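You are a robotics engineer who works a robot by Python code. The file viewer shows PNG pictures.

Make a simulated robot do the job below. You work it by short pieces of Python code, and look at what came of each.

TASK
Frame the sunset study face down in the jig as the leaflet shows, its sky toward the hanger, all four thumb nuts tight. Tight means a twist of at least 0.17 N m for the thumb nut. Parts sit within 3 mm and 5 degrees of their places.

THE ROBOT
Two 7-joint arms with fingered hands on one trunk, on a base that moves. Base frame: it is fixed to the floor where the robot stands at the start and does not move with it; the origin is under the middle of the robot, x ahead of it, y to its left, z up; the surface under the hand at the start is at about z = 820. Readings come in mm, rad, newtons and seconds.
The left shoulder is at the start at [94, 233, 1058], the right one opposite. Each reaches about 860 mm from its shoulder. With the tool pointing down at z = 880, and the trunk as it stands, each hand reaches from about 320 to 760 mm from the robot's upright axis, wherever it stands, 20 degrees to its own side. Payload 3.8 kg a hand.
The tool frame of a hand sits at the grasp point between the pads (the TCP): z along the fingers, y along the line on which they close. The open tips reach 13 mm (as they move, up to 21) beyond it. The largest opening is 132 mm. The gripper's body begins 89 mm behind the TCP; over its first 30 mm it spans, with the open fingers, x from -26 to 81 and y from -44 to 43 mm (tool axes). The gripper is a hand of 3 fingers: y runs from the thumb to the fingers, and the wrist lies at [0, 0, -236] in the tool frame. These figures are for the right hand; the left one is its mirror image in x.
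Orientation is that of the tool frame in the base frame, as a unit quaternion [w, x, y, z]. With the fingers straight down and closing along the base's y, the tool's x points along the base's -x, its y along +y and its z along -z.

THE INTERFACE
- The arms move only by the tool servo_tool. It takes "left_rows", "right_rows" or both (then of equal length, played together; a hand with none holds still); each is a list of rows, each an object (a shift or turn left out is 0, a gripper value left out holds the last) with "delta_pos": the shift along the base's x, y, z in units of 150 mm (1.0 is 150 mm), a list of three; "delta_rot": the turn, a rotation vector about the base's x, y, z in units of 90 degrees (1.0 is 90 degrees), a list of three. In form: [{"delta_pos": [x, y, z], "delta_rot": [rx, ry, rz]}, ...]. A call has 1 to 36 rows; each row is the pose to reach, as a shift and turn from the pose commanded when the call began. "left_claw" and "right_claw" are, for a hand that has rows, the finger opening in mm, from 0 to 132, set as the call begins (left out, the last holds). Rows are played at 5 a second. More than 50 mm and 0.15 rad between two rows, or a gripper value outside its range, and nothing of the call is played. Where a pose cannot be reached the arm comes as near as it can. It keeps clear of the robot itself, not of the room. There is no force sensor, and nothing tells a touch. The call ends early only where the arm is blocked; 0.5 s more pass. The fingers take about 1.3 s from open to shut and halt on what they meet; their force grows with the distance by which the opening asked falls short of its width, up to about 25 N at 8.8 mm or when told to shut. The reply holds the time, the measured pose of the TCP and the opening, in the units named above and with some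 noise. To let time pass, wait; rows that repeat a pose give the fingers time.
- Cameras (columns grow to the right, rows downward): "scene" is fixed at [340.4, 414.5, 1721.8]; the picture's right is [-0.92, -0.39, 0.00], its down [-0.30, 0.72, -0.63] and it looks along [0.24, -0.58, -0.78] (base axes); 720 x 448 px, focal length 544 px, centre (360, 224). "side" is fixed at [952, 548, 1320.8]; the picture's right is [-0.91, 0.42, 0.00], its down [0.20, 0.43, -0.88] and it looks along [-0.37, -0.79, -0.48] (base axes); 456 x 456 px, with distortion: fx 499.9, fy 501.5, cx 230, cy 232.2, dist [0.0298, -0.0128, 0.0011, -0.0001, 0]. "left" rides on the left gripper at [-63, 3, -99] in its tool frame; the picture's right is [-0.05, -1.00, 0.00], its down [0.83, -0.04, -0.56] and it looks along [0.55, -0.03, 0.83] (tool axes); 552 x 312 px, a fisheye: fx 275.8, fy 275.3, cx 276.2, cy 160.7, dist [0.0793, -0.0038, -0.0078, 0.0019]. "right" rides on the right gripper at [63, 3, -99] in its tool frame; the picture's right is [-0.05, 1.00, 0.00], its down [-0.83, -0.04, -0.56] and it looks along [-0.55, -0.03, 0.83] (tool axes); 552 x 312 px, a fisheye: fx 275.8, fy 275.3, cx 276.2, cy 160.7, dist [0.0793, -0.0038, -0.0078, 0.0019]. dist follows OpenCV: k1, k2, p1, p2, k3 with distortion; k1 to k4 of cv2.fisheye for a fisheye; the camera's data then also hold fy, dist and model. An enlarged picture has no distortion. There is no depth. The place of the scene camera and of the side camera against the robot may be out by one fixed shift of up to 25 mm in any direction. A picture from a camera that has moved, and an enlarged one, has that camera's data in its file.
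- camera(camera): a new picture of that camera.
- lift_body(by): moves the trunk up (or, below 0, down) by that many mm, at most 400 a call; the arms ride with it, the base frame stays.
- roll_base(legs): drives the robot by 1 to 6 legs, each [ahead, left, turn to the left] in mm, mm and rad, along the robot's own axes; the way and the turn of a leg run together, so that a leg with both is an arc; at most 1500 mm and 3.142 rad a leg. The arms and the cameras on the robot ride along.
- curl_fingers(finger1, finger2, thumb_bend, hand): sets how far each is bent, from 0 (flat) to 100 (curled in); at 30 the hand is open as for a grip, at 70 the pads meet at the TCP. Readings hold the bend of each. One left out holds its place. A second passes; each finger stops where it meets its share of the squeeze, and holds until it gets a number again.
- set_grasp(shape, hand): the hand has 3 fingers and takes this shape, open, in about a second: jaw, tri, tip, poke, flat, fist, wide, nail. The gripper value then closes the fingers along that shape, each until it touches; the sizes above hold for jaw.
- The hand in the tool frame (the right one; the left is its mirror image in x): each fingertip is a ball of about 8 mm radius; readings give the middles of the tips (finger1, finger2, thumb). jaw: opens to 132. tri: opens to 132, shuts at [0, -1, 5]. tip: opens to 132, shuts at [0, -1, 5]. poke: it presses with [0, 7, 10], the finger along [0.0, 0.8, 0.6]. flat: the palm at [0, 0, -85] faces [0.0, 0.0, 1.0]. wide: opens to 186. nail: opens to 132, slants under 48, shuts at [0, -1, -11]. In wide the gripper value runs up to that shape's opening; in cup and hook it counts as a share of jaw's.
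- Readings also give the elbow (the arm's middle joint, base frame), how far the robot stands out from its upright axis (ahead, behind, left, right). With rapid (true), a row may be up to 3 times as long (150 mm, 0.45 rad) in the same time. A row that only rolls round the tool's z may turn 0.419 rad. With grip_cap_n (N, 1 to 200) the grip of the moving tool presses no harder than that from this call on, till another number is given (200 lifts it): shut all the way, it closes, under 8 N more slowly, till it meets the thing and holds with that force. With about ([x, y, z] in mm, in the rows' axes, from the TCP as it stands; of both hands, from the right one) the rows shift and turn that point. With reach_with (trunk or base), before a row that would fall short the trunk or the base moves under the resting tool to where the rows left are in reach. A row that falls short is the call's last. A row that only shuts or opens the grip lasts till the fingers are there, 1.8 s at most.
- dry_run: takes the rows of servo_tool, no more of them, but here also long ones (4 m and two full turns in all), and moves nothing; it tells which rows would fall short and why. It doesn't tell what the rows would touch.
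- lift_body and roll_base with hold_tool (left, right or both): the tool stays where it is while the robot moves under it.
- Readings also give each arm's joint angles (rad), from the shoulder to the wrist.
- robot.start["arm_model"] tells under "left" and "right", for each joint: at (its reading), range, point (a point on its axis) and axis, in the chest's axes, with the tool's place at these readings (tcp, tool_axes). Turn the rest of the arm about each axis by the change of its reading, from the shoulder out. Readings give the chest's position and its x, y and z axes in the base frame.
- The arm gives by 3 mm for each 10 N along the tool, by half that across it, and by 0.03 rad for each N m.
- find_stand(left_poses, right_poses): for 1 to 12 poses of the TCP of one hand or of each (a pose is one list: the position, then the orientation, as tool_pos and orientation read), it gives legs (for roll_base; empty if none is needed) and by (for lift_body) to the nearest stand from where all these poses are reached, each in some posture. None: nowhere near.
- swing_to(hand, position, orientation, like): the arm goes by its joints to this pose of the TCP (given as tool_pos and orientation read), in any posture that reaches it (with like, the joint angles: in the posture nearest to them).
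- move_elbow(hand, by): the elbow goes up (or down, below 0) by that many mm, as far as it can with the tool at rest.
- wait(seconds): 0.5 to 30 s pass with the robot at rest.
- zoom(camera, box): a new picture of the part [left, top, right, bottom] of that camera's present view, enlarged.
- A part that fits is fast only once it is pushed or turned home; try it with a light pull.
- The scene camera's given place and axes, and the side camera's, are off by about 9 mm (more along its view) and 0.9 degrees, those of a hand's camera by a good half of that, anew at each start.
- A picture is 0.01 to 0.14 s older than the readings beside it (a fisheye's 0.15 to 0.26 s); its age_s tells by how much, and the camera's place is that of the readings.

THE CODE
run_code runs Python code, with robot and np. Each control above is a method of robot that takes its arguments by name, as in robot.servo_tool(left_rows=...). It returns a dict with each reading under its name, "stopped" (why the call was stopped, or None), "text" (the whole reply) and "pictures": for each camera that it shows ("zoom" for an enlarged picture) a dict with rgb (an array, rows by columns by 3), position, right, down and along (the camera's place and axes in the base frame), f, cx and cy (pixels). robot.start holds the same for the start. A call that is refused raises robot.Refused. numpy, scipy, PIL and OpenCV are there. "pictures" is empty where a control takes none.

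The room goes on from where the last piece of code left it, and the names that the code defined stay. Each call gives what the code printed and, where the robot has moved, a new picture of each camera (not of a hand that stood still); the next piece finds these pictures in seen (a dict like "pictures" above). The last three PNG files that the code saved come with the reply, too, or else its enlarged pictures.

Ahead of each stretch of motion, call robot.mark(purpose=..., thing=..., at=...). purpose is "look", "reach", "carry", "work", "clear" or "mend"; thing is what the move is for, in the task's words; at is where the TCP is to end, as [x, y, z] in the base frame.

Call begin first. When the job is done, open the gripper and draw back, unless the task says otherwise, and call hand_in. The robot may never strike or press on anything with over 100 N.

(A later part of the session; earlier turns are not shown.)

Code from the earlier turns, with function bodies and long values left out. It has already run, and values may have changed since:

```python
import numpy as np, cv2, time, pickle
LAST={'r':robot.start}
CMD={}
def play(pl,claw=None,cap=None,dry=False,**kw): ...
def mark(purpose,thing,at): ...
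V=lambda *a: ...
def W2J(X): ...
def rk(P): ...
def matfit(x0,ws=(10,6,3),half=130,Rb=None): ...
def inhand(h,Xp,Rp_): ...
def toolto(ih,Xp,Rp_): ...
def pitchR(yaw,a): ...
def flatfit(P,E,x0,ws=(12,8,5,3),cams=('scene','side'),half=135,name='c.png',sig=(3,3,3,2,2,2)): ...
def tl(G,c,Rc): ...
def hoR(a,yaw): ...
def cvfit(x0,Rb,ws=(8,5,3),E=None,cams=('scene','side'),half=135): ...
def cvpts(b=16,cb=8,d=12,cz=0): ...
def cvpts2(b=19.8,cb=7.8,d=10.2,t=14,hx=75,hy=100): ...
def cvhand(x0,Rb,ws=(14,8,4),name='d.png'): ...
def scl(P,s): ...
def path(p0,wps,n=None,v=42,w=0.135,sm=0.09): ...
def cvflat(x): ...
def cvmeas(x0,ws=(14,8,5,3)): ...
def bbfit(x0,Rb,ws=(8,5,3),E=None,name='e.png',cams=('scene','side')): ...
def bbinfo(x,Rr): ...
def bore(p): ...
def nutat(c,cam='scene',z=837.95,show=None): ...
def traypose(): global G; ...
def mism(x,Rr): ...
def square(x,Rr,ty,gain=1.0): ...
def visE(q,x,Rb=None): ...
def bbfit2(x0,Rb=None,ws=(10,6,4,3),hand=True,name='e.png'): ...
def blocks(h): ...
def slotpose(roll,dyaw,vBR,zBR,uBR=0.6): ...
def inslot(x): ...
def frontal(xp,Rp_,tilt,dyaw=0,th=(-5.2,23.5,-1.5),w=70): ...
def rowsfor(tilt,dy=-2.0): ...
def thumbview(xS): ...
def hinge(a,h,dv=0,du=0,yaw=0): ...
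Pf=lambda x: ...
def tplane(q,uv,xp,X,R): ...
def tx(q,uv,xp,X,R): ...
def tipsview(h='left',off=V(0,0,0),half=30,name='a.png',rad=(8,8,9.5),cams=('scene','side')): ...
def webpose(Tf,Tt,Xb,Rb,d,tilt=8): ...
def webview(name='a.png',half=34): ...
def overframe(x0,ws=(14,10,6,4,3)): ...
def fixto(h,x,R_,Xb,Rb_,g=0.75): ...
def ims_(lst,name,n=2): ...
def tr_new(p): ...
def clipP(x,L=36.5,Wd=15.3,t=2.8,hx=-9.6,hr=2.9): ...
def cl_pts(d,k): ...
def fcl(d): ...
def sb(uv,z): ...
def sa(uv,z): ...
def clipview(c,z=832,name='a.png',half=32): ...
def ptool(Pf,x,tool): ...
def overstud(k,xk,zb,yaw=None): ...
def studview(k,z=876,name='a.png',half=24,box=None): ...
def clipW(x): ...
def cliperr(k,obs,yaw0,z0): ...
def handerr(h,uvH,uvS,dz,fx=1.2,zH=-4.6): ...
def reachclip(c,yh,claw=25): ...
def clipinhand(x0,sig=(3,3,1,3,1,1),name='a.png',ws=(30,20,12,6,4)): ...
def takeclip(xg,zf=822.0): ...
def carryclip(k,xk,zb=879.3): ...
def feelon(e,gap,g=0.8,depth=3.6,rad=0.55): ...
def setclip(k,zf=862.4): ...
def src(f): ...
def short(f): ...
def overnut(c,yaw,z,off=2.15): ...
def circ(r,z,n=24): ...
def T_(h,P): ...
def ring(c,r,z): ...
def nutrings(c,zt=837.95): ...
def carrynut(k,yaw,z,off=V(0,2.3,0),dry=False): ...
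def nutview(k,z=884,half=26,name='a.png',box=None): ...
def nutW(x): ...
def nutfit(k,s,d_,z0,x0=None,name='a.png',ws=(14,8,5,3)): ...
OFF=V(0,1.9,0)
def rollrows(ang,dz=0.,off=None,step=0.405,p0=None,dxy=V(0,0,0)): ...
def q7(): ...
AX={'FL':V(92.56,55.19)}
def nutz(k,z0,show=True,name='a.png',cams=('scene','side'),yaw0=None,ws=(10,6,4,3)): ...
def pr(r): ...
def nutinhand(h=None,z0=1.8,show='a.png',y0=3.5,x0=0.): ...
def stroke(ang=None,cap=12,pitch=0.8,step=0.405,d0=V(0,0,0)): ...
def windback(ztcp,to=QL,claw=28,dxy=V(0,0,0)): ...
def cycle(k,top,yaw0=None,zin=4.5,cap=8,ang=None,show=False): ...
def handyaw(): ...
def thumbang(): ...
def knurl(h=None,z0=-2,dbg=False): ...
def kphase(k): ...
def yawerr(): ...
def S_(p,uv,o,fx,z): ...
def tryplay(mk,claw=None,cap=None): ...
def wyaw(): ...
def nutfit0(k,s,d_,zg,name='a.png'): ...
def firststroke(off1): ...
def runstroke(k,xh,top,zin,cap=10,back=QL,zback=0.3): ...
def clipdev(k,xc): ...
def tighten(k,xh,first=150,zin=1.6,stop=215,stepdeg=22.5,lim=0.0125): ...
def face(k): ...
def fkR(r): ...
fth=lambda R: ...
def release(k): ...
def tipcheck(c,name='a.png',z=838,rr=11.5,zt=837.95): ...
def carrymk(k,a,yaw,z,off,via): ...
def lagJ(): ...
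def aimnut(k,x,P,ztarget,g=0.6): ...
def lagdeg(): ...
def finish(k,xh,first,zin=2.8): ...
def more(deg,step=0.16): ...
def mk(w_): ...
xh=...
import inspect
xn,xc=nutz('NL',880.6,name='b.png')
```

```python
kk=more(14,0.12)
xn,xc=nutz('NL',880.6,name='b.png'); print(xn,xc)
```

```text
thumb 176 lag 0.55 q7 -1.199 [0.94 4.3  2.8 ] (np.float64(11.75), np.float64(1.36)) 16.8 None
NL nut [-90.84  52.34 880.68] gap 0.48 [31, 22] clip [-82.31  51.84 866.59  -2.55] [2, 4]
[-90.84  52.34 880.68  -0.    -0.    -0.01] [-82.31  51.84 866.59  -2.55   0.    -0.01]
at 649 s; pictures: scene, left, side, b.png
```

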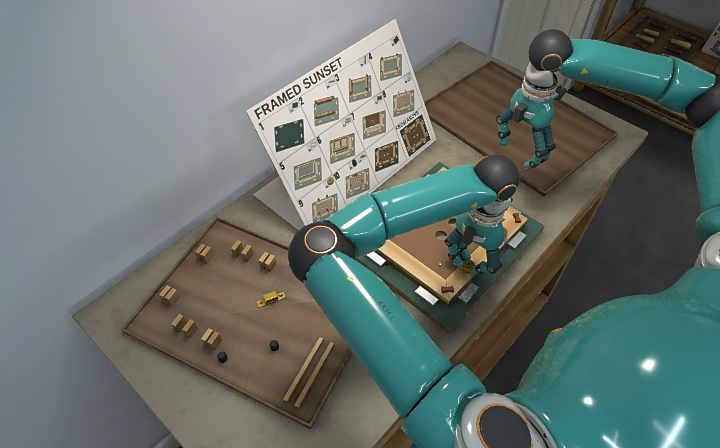

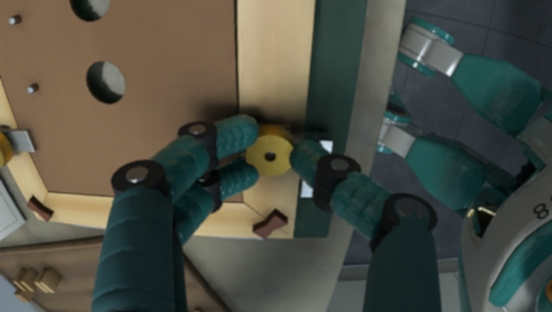

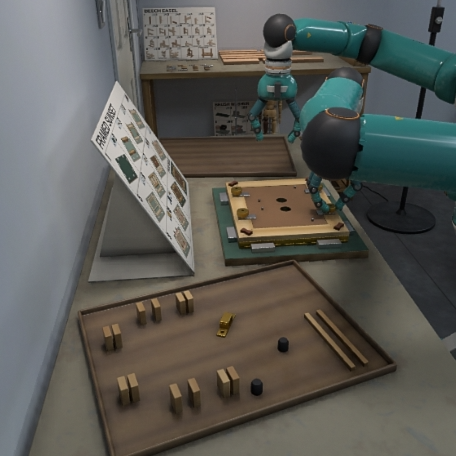

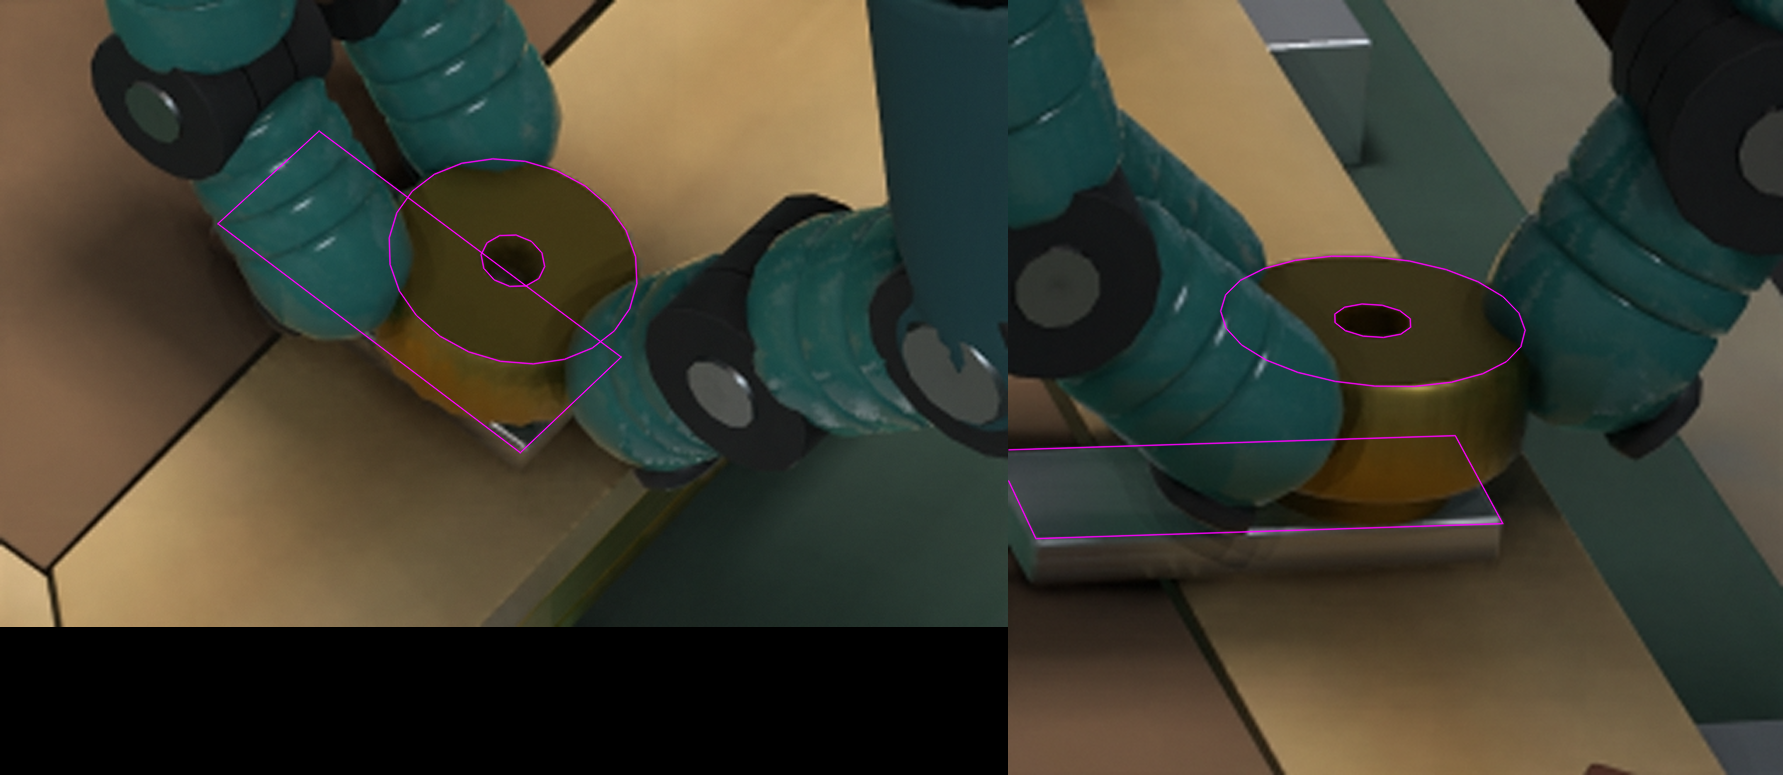

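```python
X,R=CMD['left']; print(X, thumbang())
a=fth(fkR(LAST['r']))
ang=-np.radians((322-thumbang())%360)
X1=X+V(0,0,1.5)
rows=rollrows(ang,dz=0,p0=(X1,R))
r=play({'left':[(X+V(0,0,0.5),R),(X1,R),(X1,R)]+rows},{'left':28}); pr(r)
xh=nutinhand(None,4.0,None); print(xh,thumbang(),q7(),lagJ(),lagdeg())
xn,xc=nutz('NL',880.6,name='b.png')
```

```text
[ 378.41 -191.38  884.59] 176.00145492620538
652.8 [380.2, -194.3, 885.7] [ 381.2 -193.7  886.1] 27.3 None 1.309 [[-12.3, 22.3, 6.6], [12.6, 22.1, 5.0], [-0.1, -23.2, 4.7]]
in hand [0.55 4.54 4.7 ]
[ 0.55  4.54  4.7   0.   -0.2  -0.06] 322.0 1.309 [-0.73 -0.85 -0.39] 0.12
NL nut [-90.87  52.5  880.6 ] gap 0.4 [18, 26] clip [-82.06  51.75 866.22  -0.35] [3, 3]
at 653 s; pictures: scene, left, side, b.png
```

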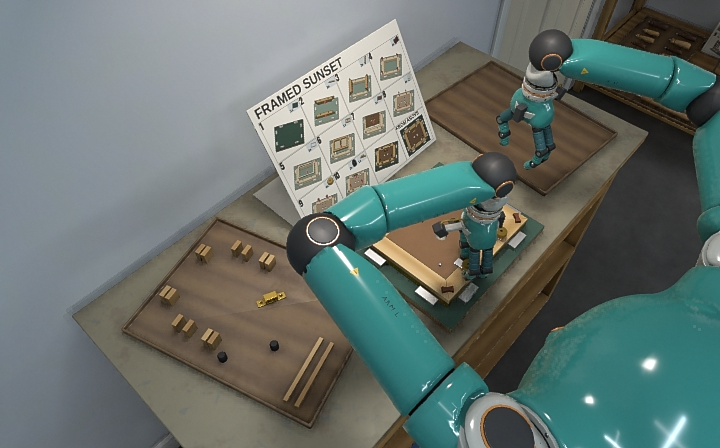

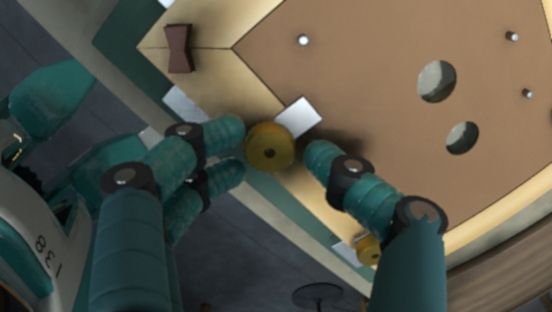

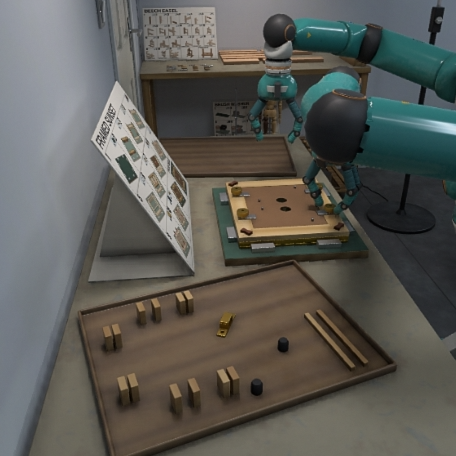

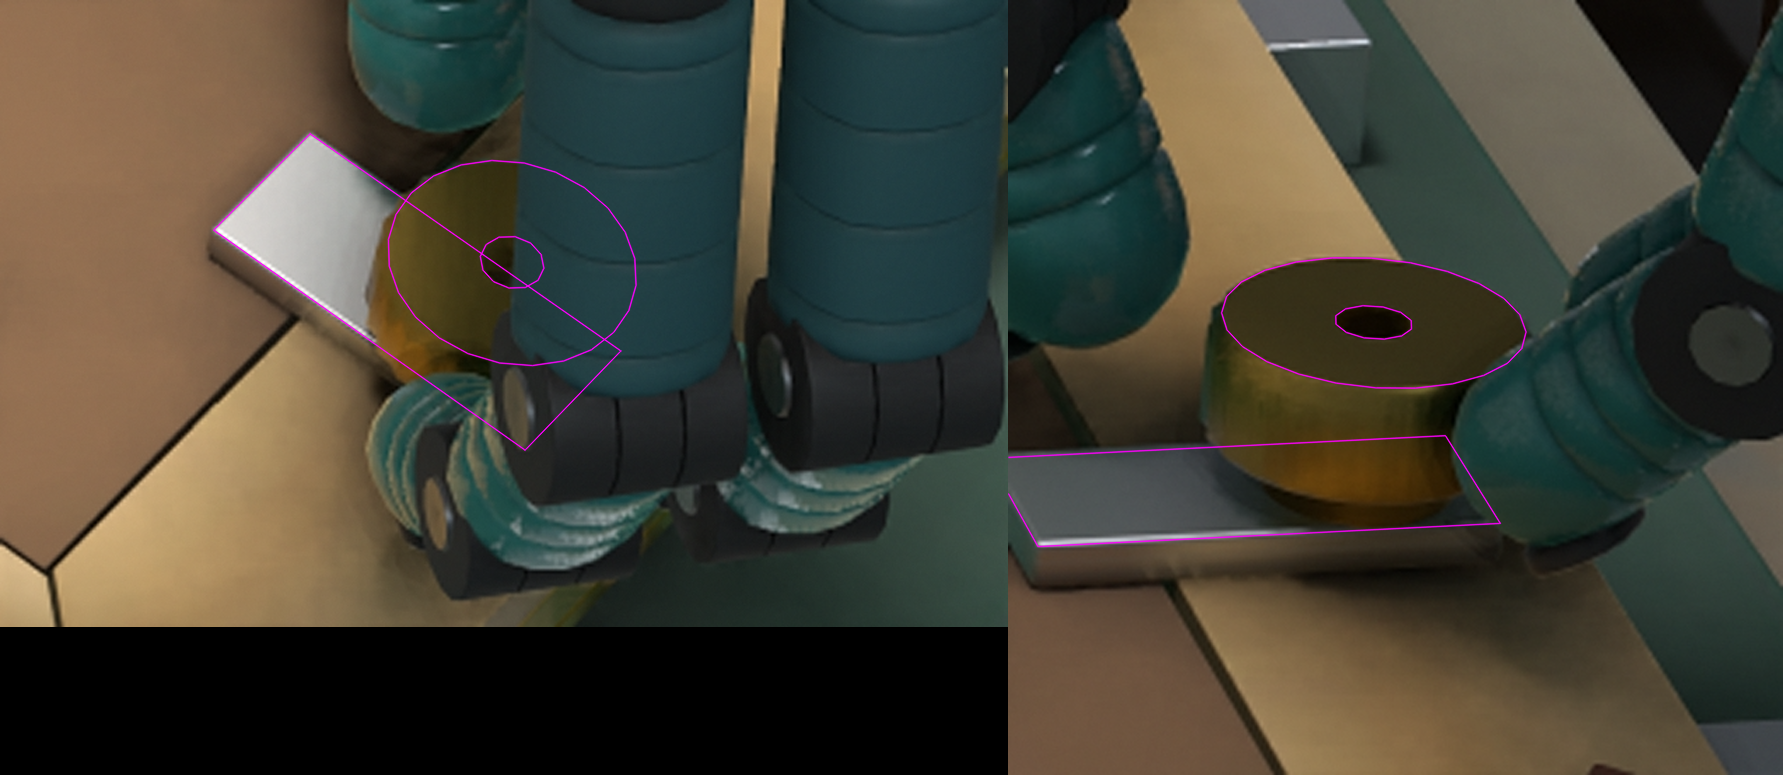

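```python
X,R=CMD['left']
X1=X+V(0,0,-5.6)+R@V(0,0.5,0)
r=play({'left':[(X+(X1-X)*0.55,R),(X1,R)]}); pr(r)
rows=rollrows(np.radians(18),step=0.12,dz=-0.05,p0=(X1,R))
r=play({'left':[(X1,R),(X1,R)]+rows},{'left':0},cap=200); pr(r)
kk=knurl(z0=-1); print('thumb',round(thumbang()),'lag',lagdeg(),np.round(kk[0][:3],2),kphase(kk))
xn,xc=nutz('NL',880.6,name='b.png')
```

```text
653.7 [380.9, -192.7, 879.8] [ 380.9 -193.3  880.5] 27.4 None 1.312 [[-12.3, 22.3, 6.6], [12.6, 22.1, 5.0], [-0.1, -23.2, 4.7]]
655.7 [380.0, -194.3, 878.8] [ 380.4 -193.6  880.4] 18.1 None 1.019 [[-12.1, 15.9, 4.9], [12.7, 12.6, 3.8], [-0.3, -16.0, 2.8]]
thumb 304 lag 0.52 [-0.38  3.5  -2.31] (np.float64(5.75), np.float64(1.84))
NL nut [-90.92  52.88 880.61] gap 0.41 [10, 25] clip [-82.17  52.55 866.34  -1.32] [4, 4]
at 656 s; pictures: scene, left, side, b.png
```

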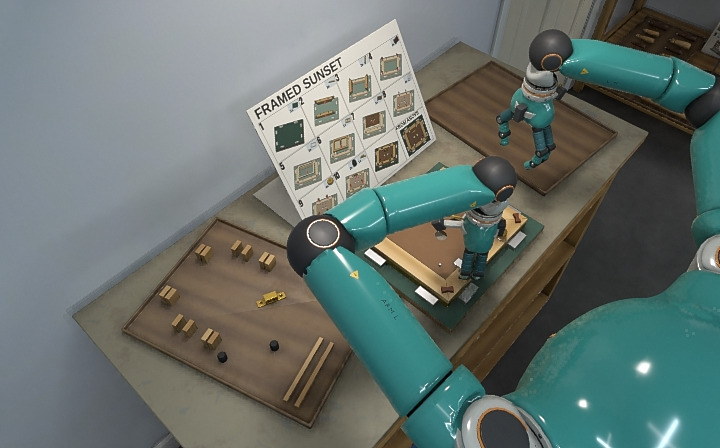

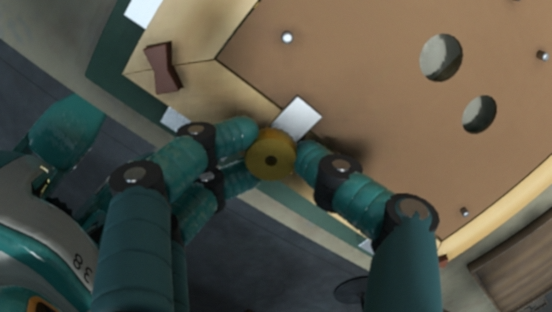

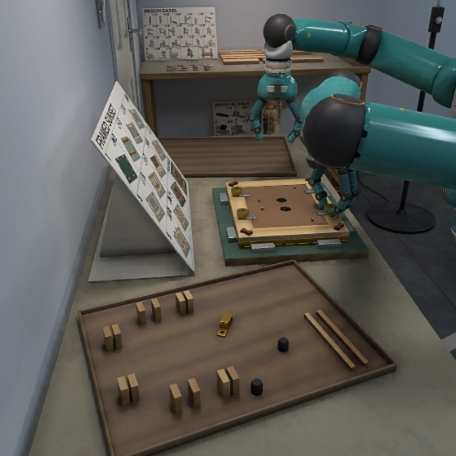

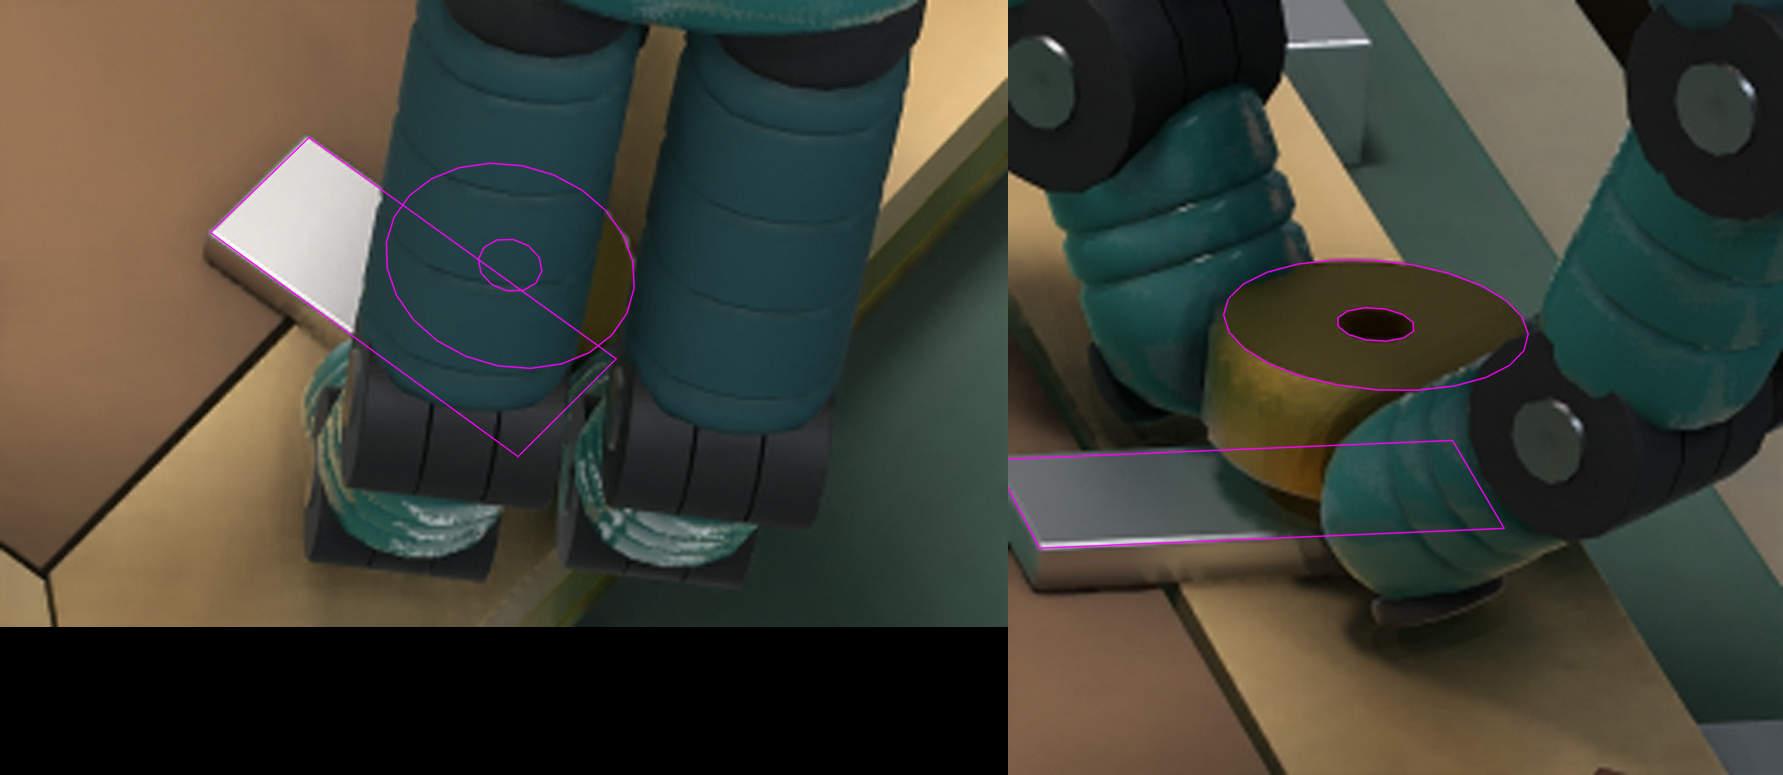

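```python
kk=more(18,0.12)
```

```text
thumb 286 lag 0.41 q7 0.707 [-1.16  3.77 -2.41] (np.float64(13.25), np.float64(1.8)) 18.0 None
at 657 s; pictures: scene, left, side, 2714_zoom.png, 2715_zoom.png
```

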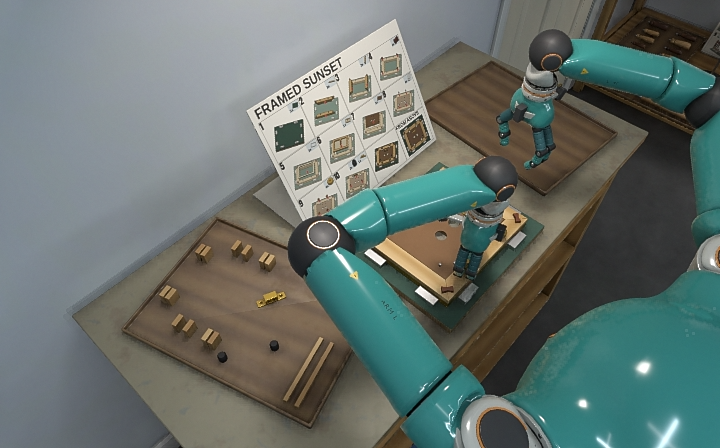

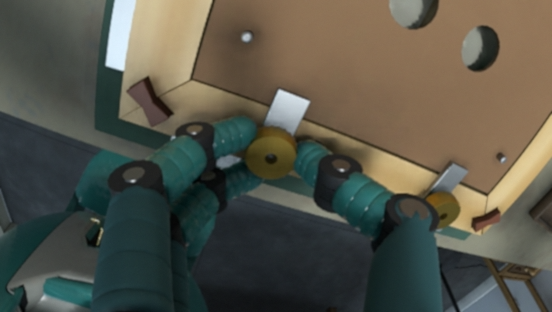

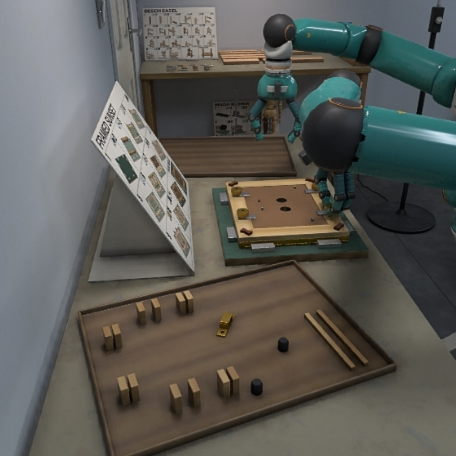

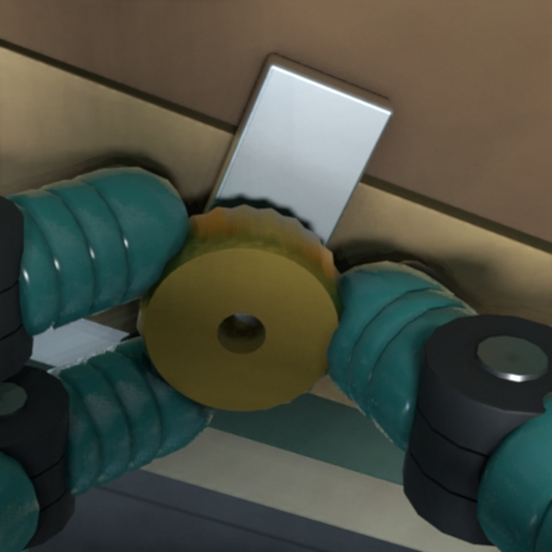

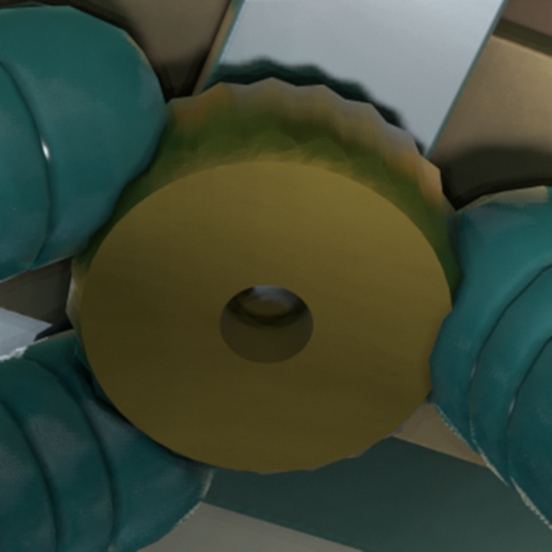

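```python
print(LAST['r']['text'][:1500])
kk=more(18,0.12)
```

```text
t: 656.8
left_tool_pos: [377.4, -193.8, 878.6]
left_orientation: [-0.001, 0.028, 1.0, 0.001]
left_grip_width: 18.0
left_shape: jaw
left_bend: [65.0, 68.0, 65.0]
left_fingertips: [[-12.1, 15.9, 4.9], [11.6, 11.7, 4.7], [-0.3, -16.0, 2.8]]
left_joint angles: [2.155, 0.682, -1.34, 1.932, -1.405, 1.524, 0.707]
left_elbow: [563.5, 41.5, 1125.6]
right_tool_pos: [359.9, -456.3, 949.7]
right_orientation: [0.0, -0.501, 0.865, 0.002]
right_grip_width: 59.2
right_shape: jaw
right_bend: [52.0, 52.0, 52.0]
right_fingertips: [[12.8, 37.3, 4.9], [-12.1, 37.0, 4.9], [0.4, -39.2, 4.9]]
right_joint angles: [1.988, 1.318, -1.162, 1.695, -1.365, 1.738, 0.768]
right_elbow: [68.9, -499.7, 1133.1]
left joints allow a turn about the tool's z of: [3.665, -2.269]
trunk travel left (down, up): [-363.0, 118.0]
robot x, y, heading: [74.7, 57.1, -0.612]
stands out: [603.0, 280.0, 326.0, 524.0]
chest position: [110.4, 28.7, 1062.9]
chest axes: [[0.7217, -0.5097, -0.4684], [0.577, 0.8168, 0.0001], [0.3825, -0.2703, 0.8835]]
thumb 268 lag 0.45 q7 0.4 [-2.27  4.39 -2.67] (np.float64(9.0), np.float64(1.83)) 18.1 None
at 658 s; pictures: scene, left, side, 2718_zoom.png, 2719_zoom.png
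```

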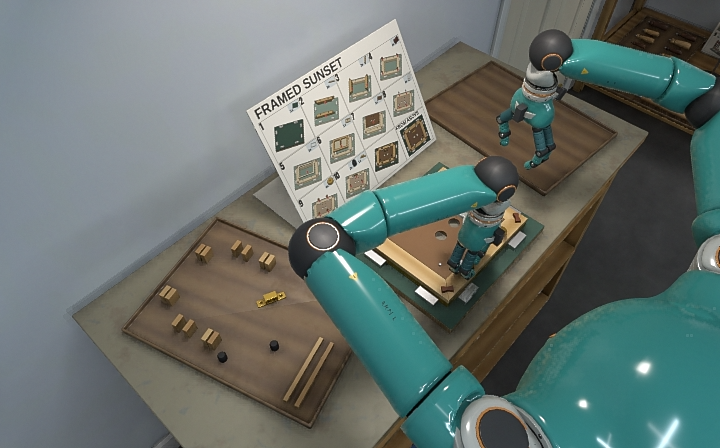

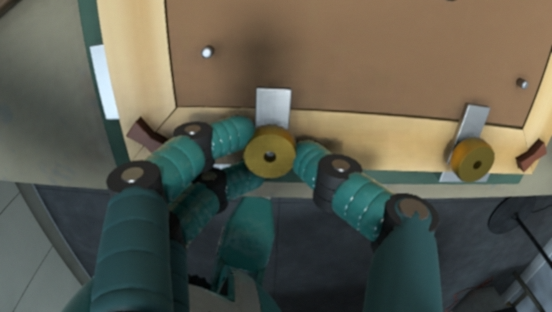

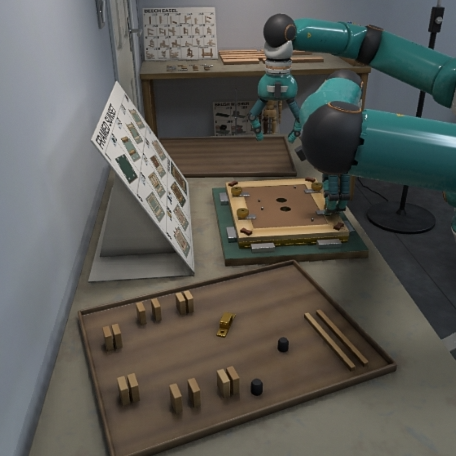

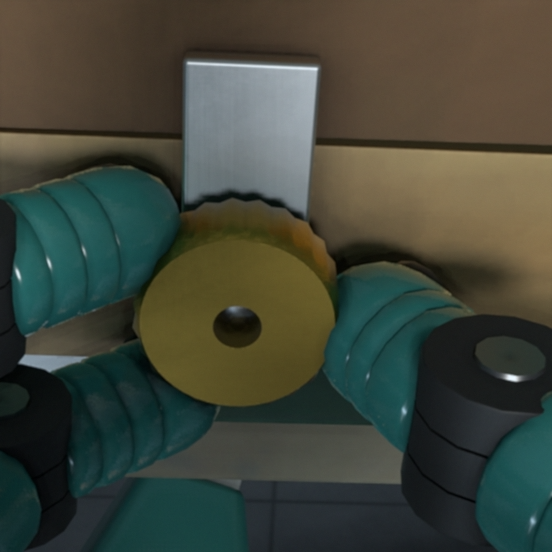

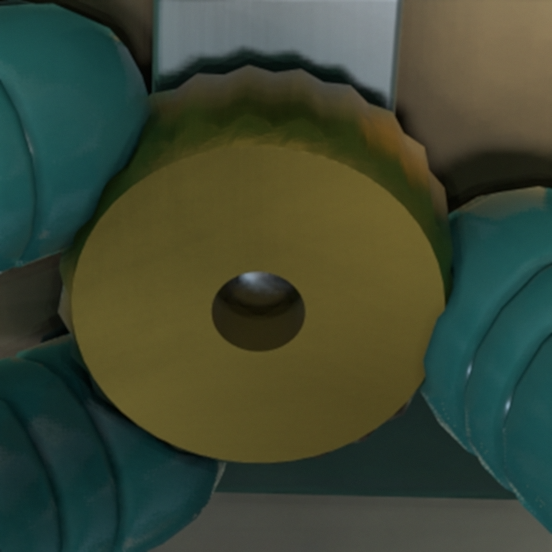

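```python
kk=more(6,0.12)
print(LAST['r']['left_fingertips'], lagJ())
```

```text
thumb 262 lag 0.4 q7 0.297 [-3.06  4.19 -2.99] (np.float64(5.0), np.float64(1.59)) 17.2 None
[[-12.7, 17.9, 4.7], [12.2, 9.6, 3.7], [-0.3, -15.1, 3.6]] [-2.63 -1.26  0.71]
at 659 s; pictures: scene, left, side, 2722_zoom.png, 2723_zoom.png
```

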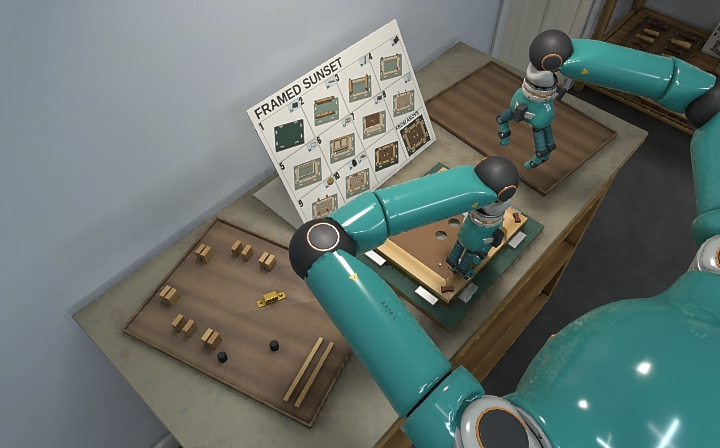

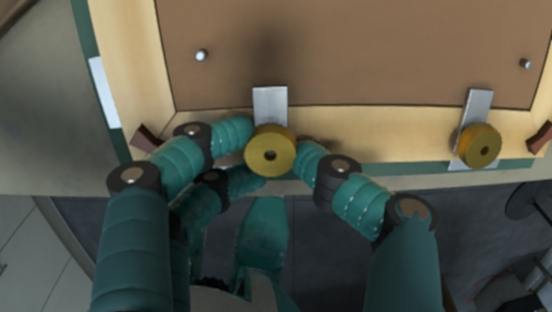

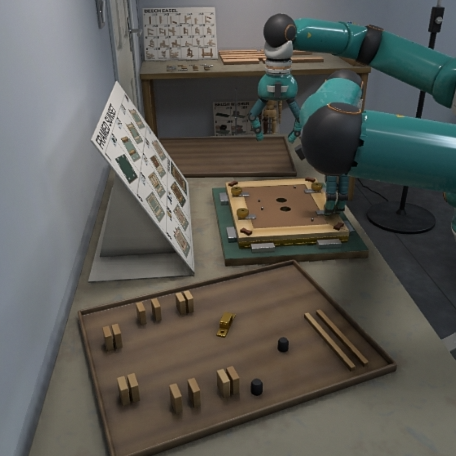

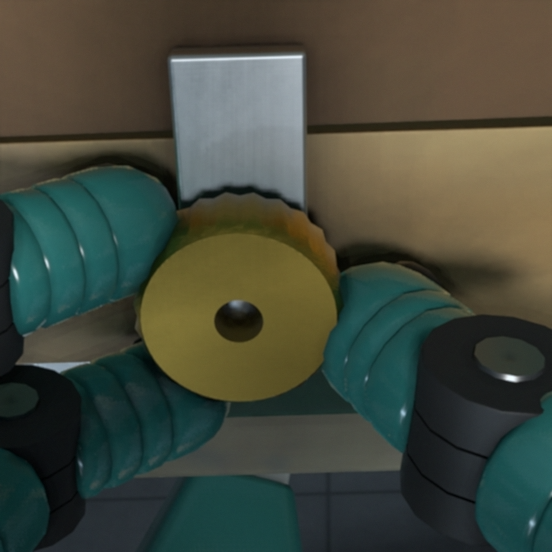

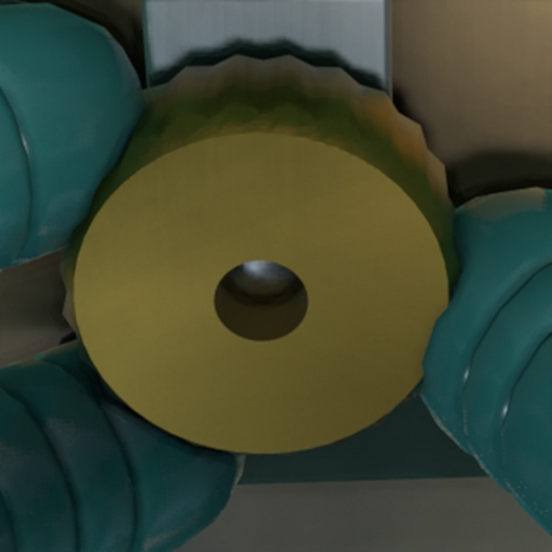

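```python
j0=np.array(LAST['r']['left_joint angles'])
xn,xc=release('NL')
j1=np.array(LAST['r']['left_joint angles']); print(j0-j1, lagJ())
```

```text
spring-back deg 0.38 -> Nm 0.22 rest lag 0.02
[ 1.34  5.15 -1.28] (np.float64(1.5), np.float64(1.9))
NL nut [-90.78  52.59 880.62] gap 0.42 [22, 12] clip [-81.8   51.5  866.18  -0.56] [2, 4]
[ 0.   -0.   -0.    0.    0.    0.    0.01] [-0.04 -2.88  0.71]
at 660 s; pictures: scene, left, side, b.png
```

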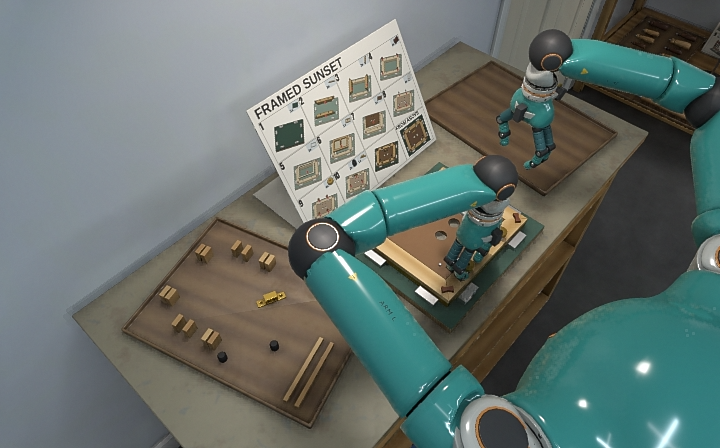

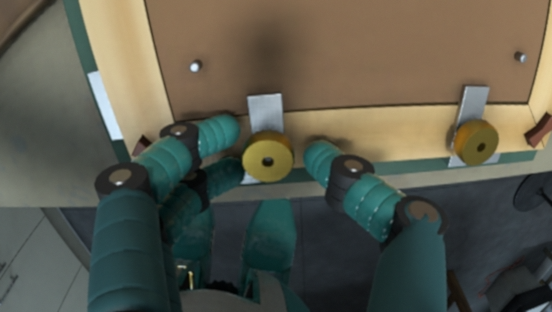

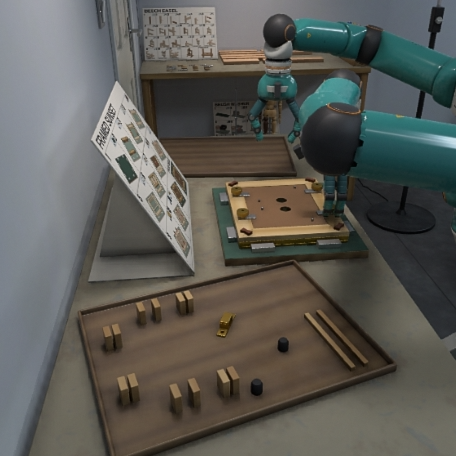

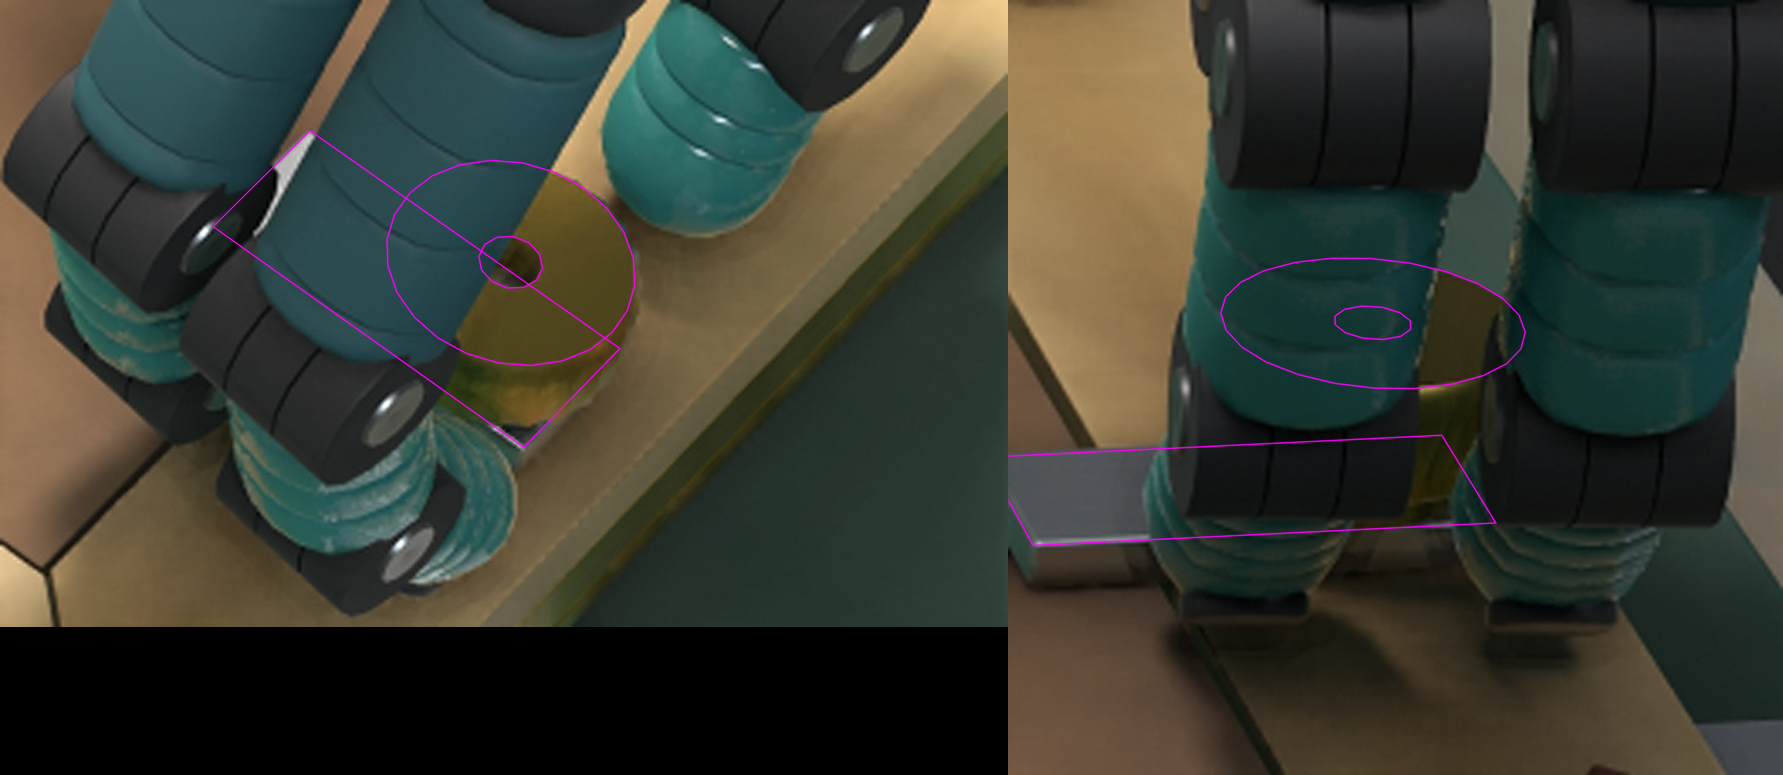

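```python
mark('work','thumb nut',CMD['left'][0])
print('OFF',OFF, 'AX',AX['NL'], W2J(CMD['left'][0]+CMD['left'][1]@OFF))
rows=rollrows(-np.radians(60),step=0.3,dz=0.3)
r=play({'left':rows},{'left':28}); pr(r)
kk=knurl(z0=-1); print('thumb',round(thumbang()),'lag',lagdeg(),np.round(kk[0][:3],2),kphase(kk),lagJ())
```

```text
OFF [0.  1.9 0. ] AX [-91.38  52.69] [-90.62  52.06 880.29]
661.4 [379.3, -193.6, 880.0] [ 380.9 -193.3  880.6] 29.0 None 1.325 [[-12.1, 21.4, 5.7], [11.4, 21.9, 5.0], [0.8, -23.7, 3.9]]
thumb 322 lag 0.23 [ 0.3   2.69 -1.28] (np.float64(0.0), np.float64(1.69)) [-1.42 -0.8  -0.59]
at 661 s; pictures: scene, left, side, 2734_zoom.png, 2735_zoom.png
```

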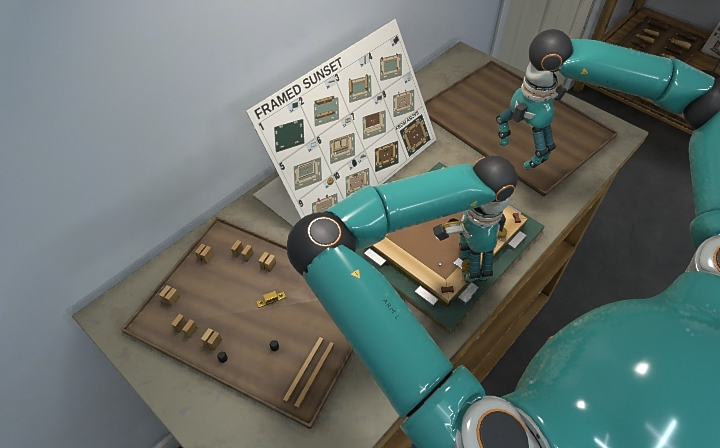

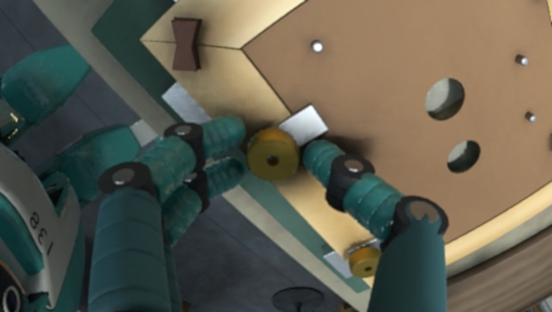

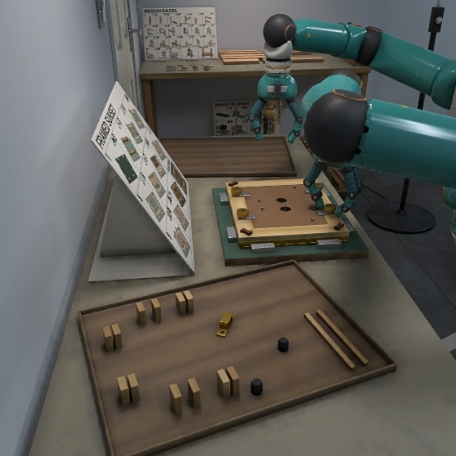

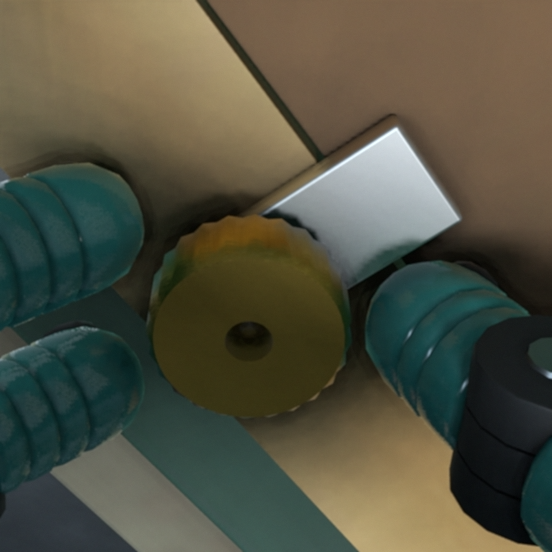

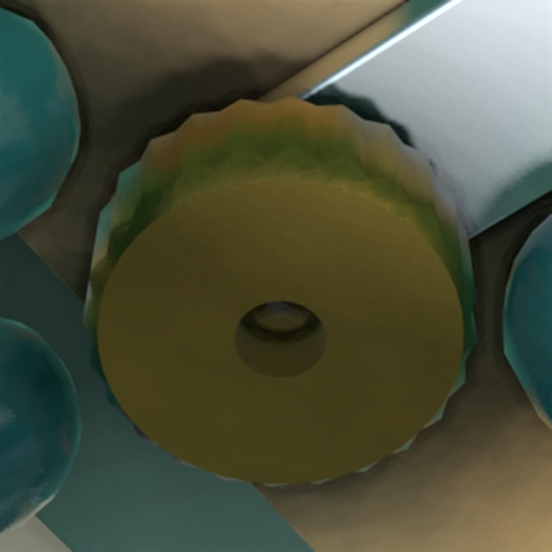

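```python
X,R=CMD['left']
X1=X+R@V(-1.2,0,0)
rows=rollrows(np.radians(12),step=0.12,dz=-0.05,p0=(X1,R))
r=play({'left':[(X1,R),(X1,R),(X1,R)]+rows},{'left':0},cap=200); pr(r)
def st():
    kk=knurl(z0=-1); ph=kphase(kk); print('thumb',round(thumbang()),'lag',lagdeg(),np.round(kk[0][:3],2),ph,'world',round((ph[0]-thumbang())%15,1),lagJ(),LAST['r']['left_fingertips'])
st()
```

```text
662.9 [381.0, -192.7, 880.4] [ 381.6 -192.9  880.5] 18.3 None 1.114 [[-11.7, 13.6, 5.2], [11.5, 14.5, 4.7], [-0.4, -15.9, 2.5]]
thumb 310 lag 0.28 [ 1.17  3.67 -1.81] (np.float64(7.5), np.float64(1.81)) world 12.5 [-0.58 -0.04 -0.14] [[-11.7, 13.6, 5.2], [11.5, 14.5, 4.7], [-0.4, -15.9, 2.5]]
at 663 s; pictures: scene, left, side, 2738_zoom.png, 2739_zoom.png
```

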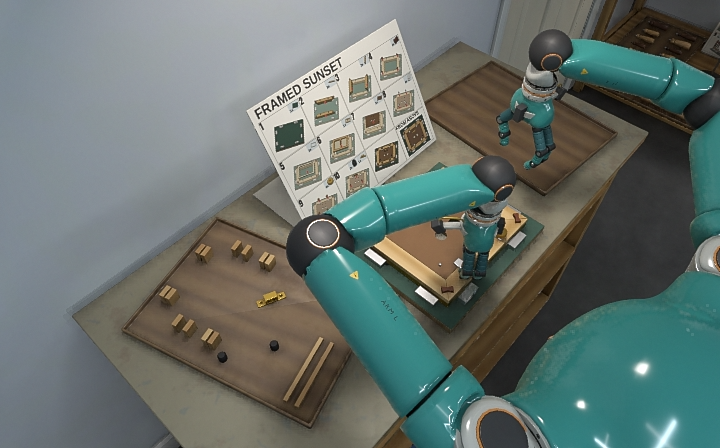

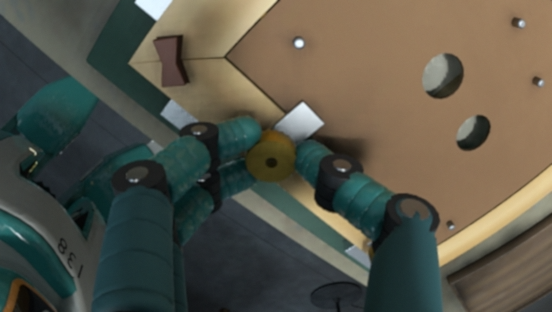

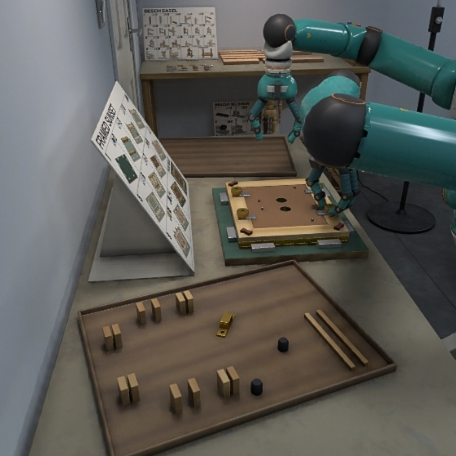

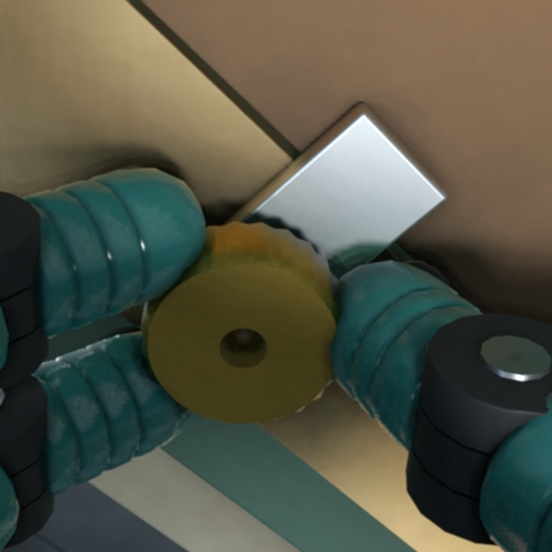

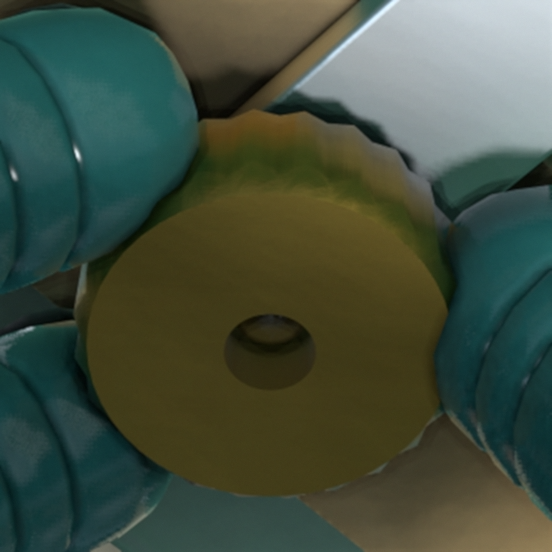

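```python
r=play({'left':rollrows(np.radians(12),step=0.12,dz=-0.05)}); st()
```

```text
thumb 298 lag 0.66 [ 0.98  3.09 -1.49] (np.float64(12.0), np.float64(1.83)) world 14.0 [-0.79  0.2   0.31] [[-12.0, 15.2, 4.8], [11.9, 14.2, 4.4], [-0.4, -15.9, 2.5]]
at 664 s; pictures: scene, left, side, 2742_zoom.png, 2743_zoom.png
```

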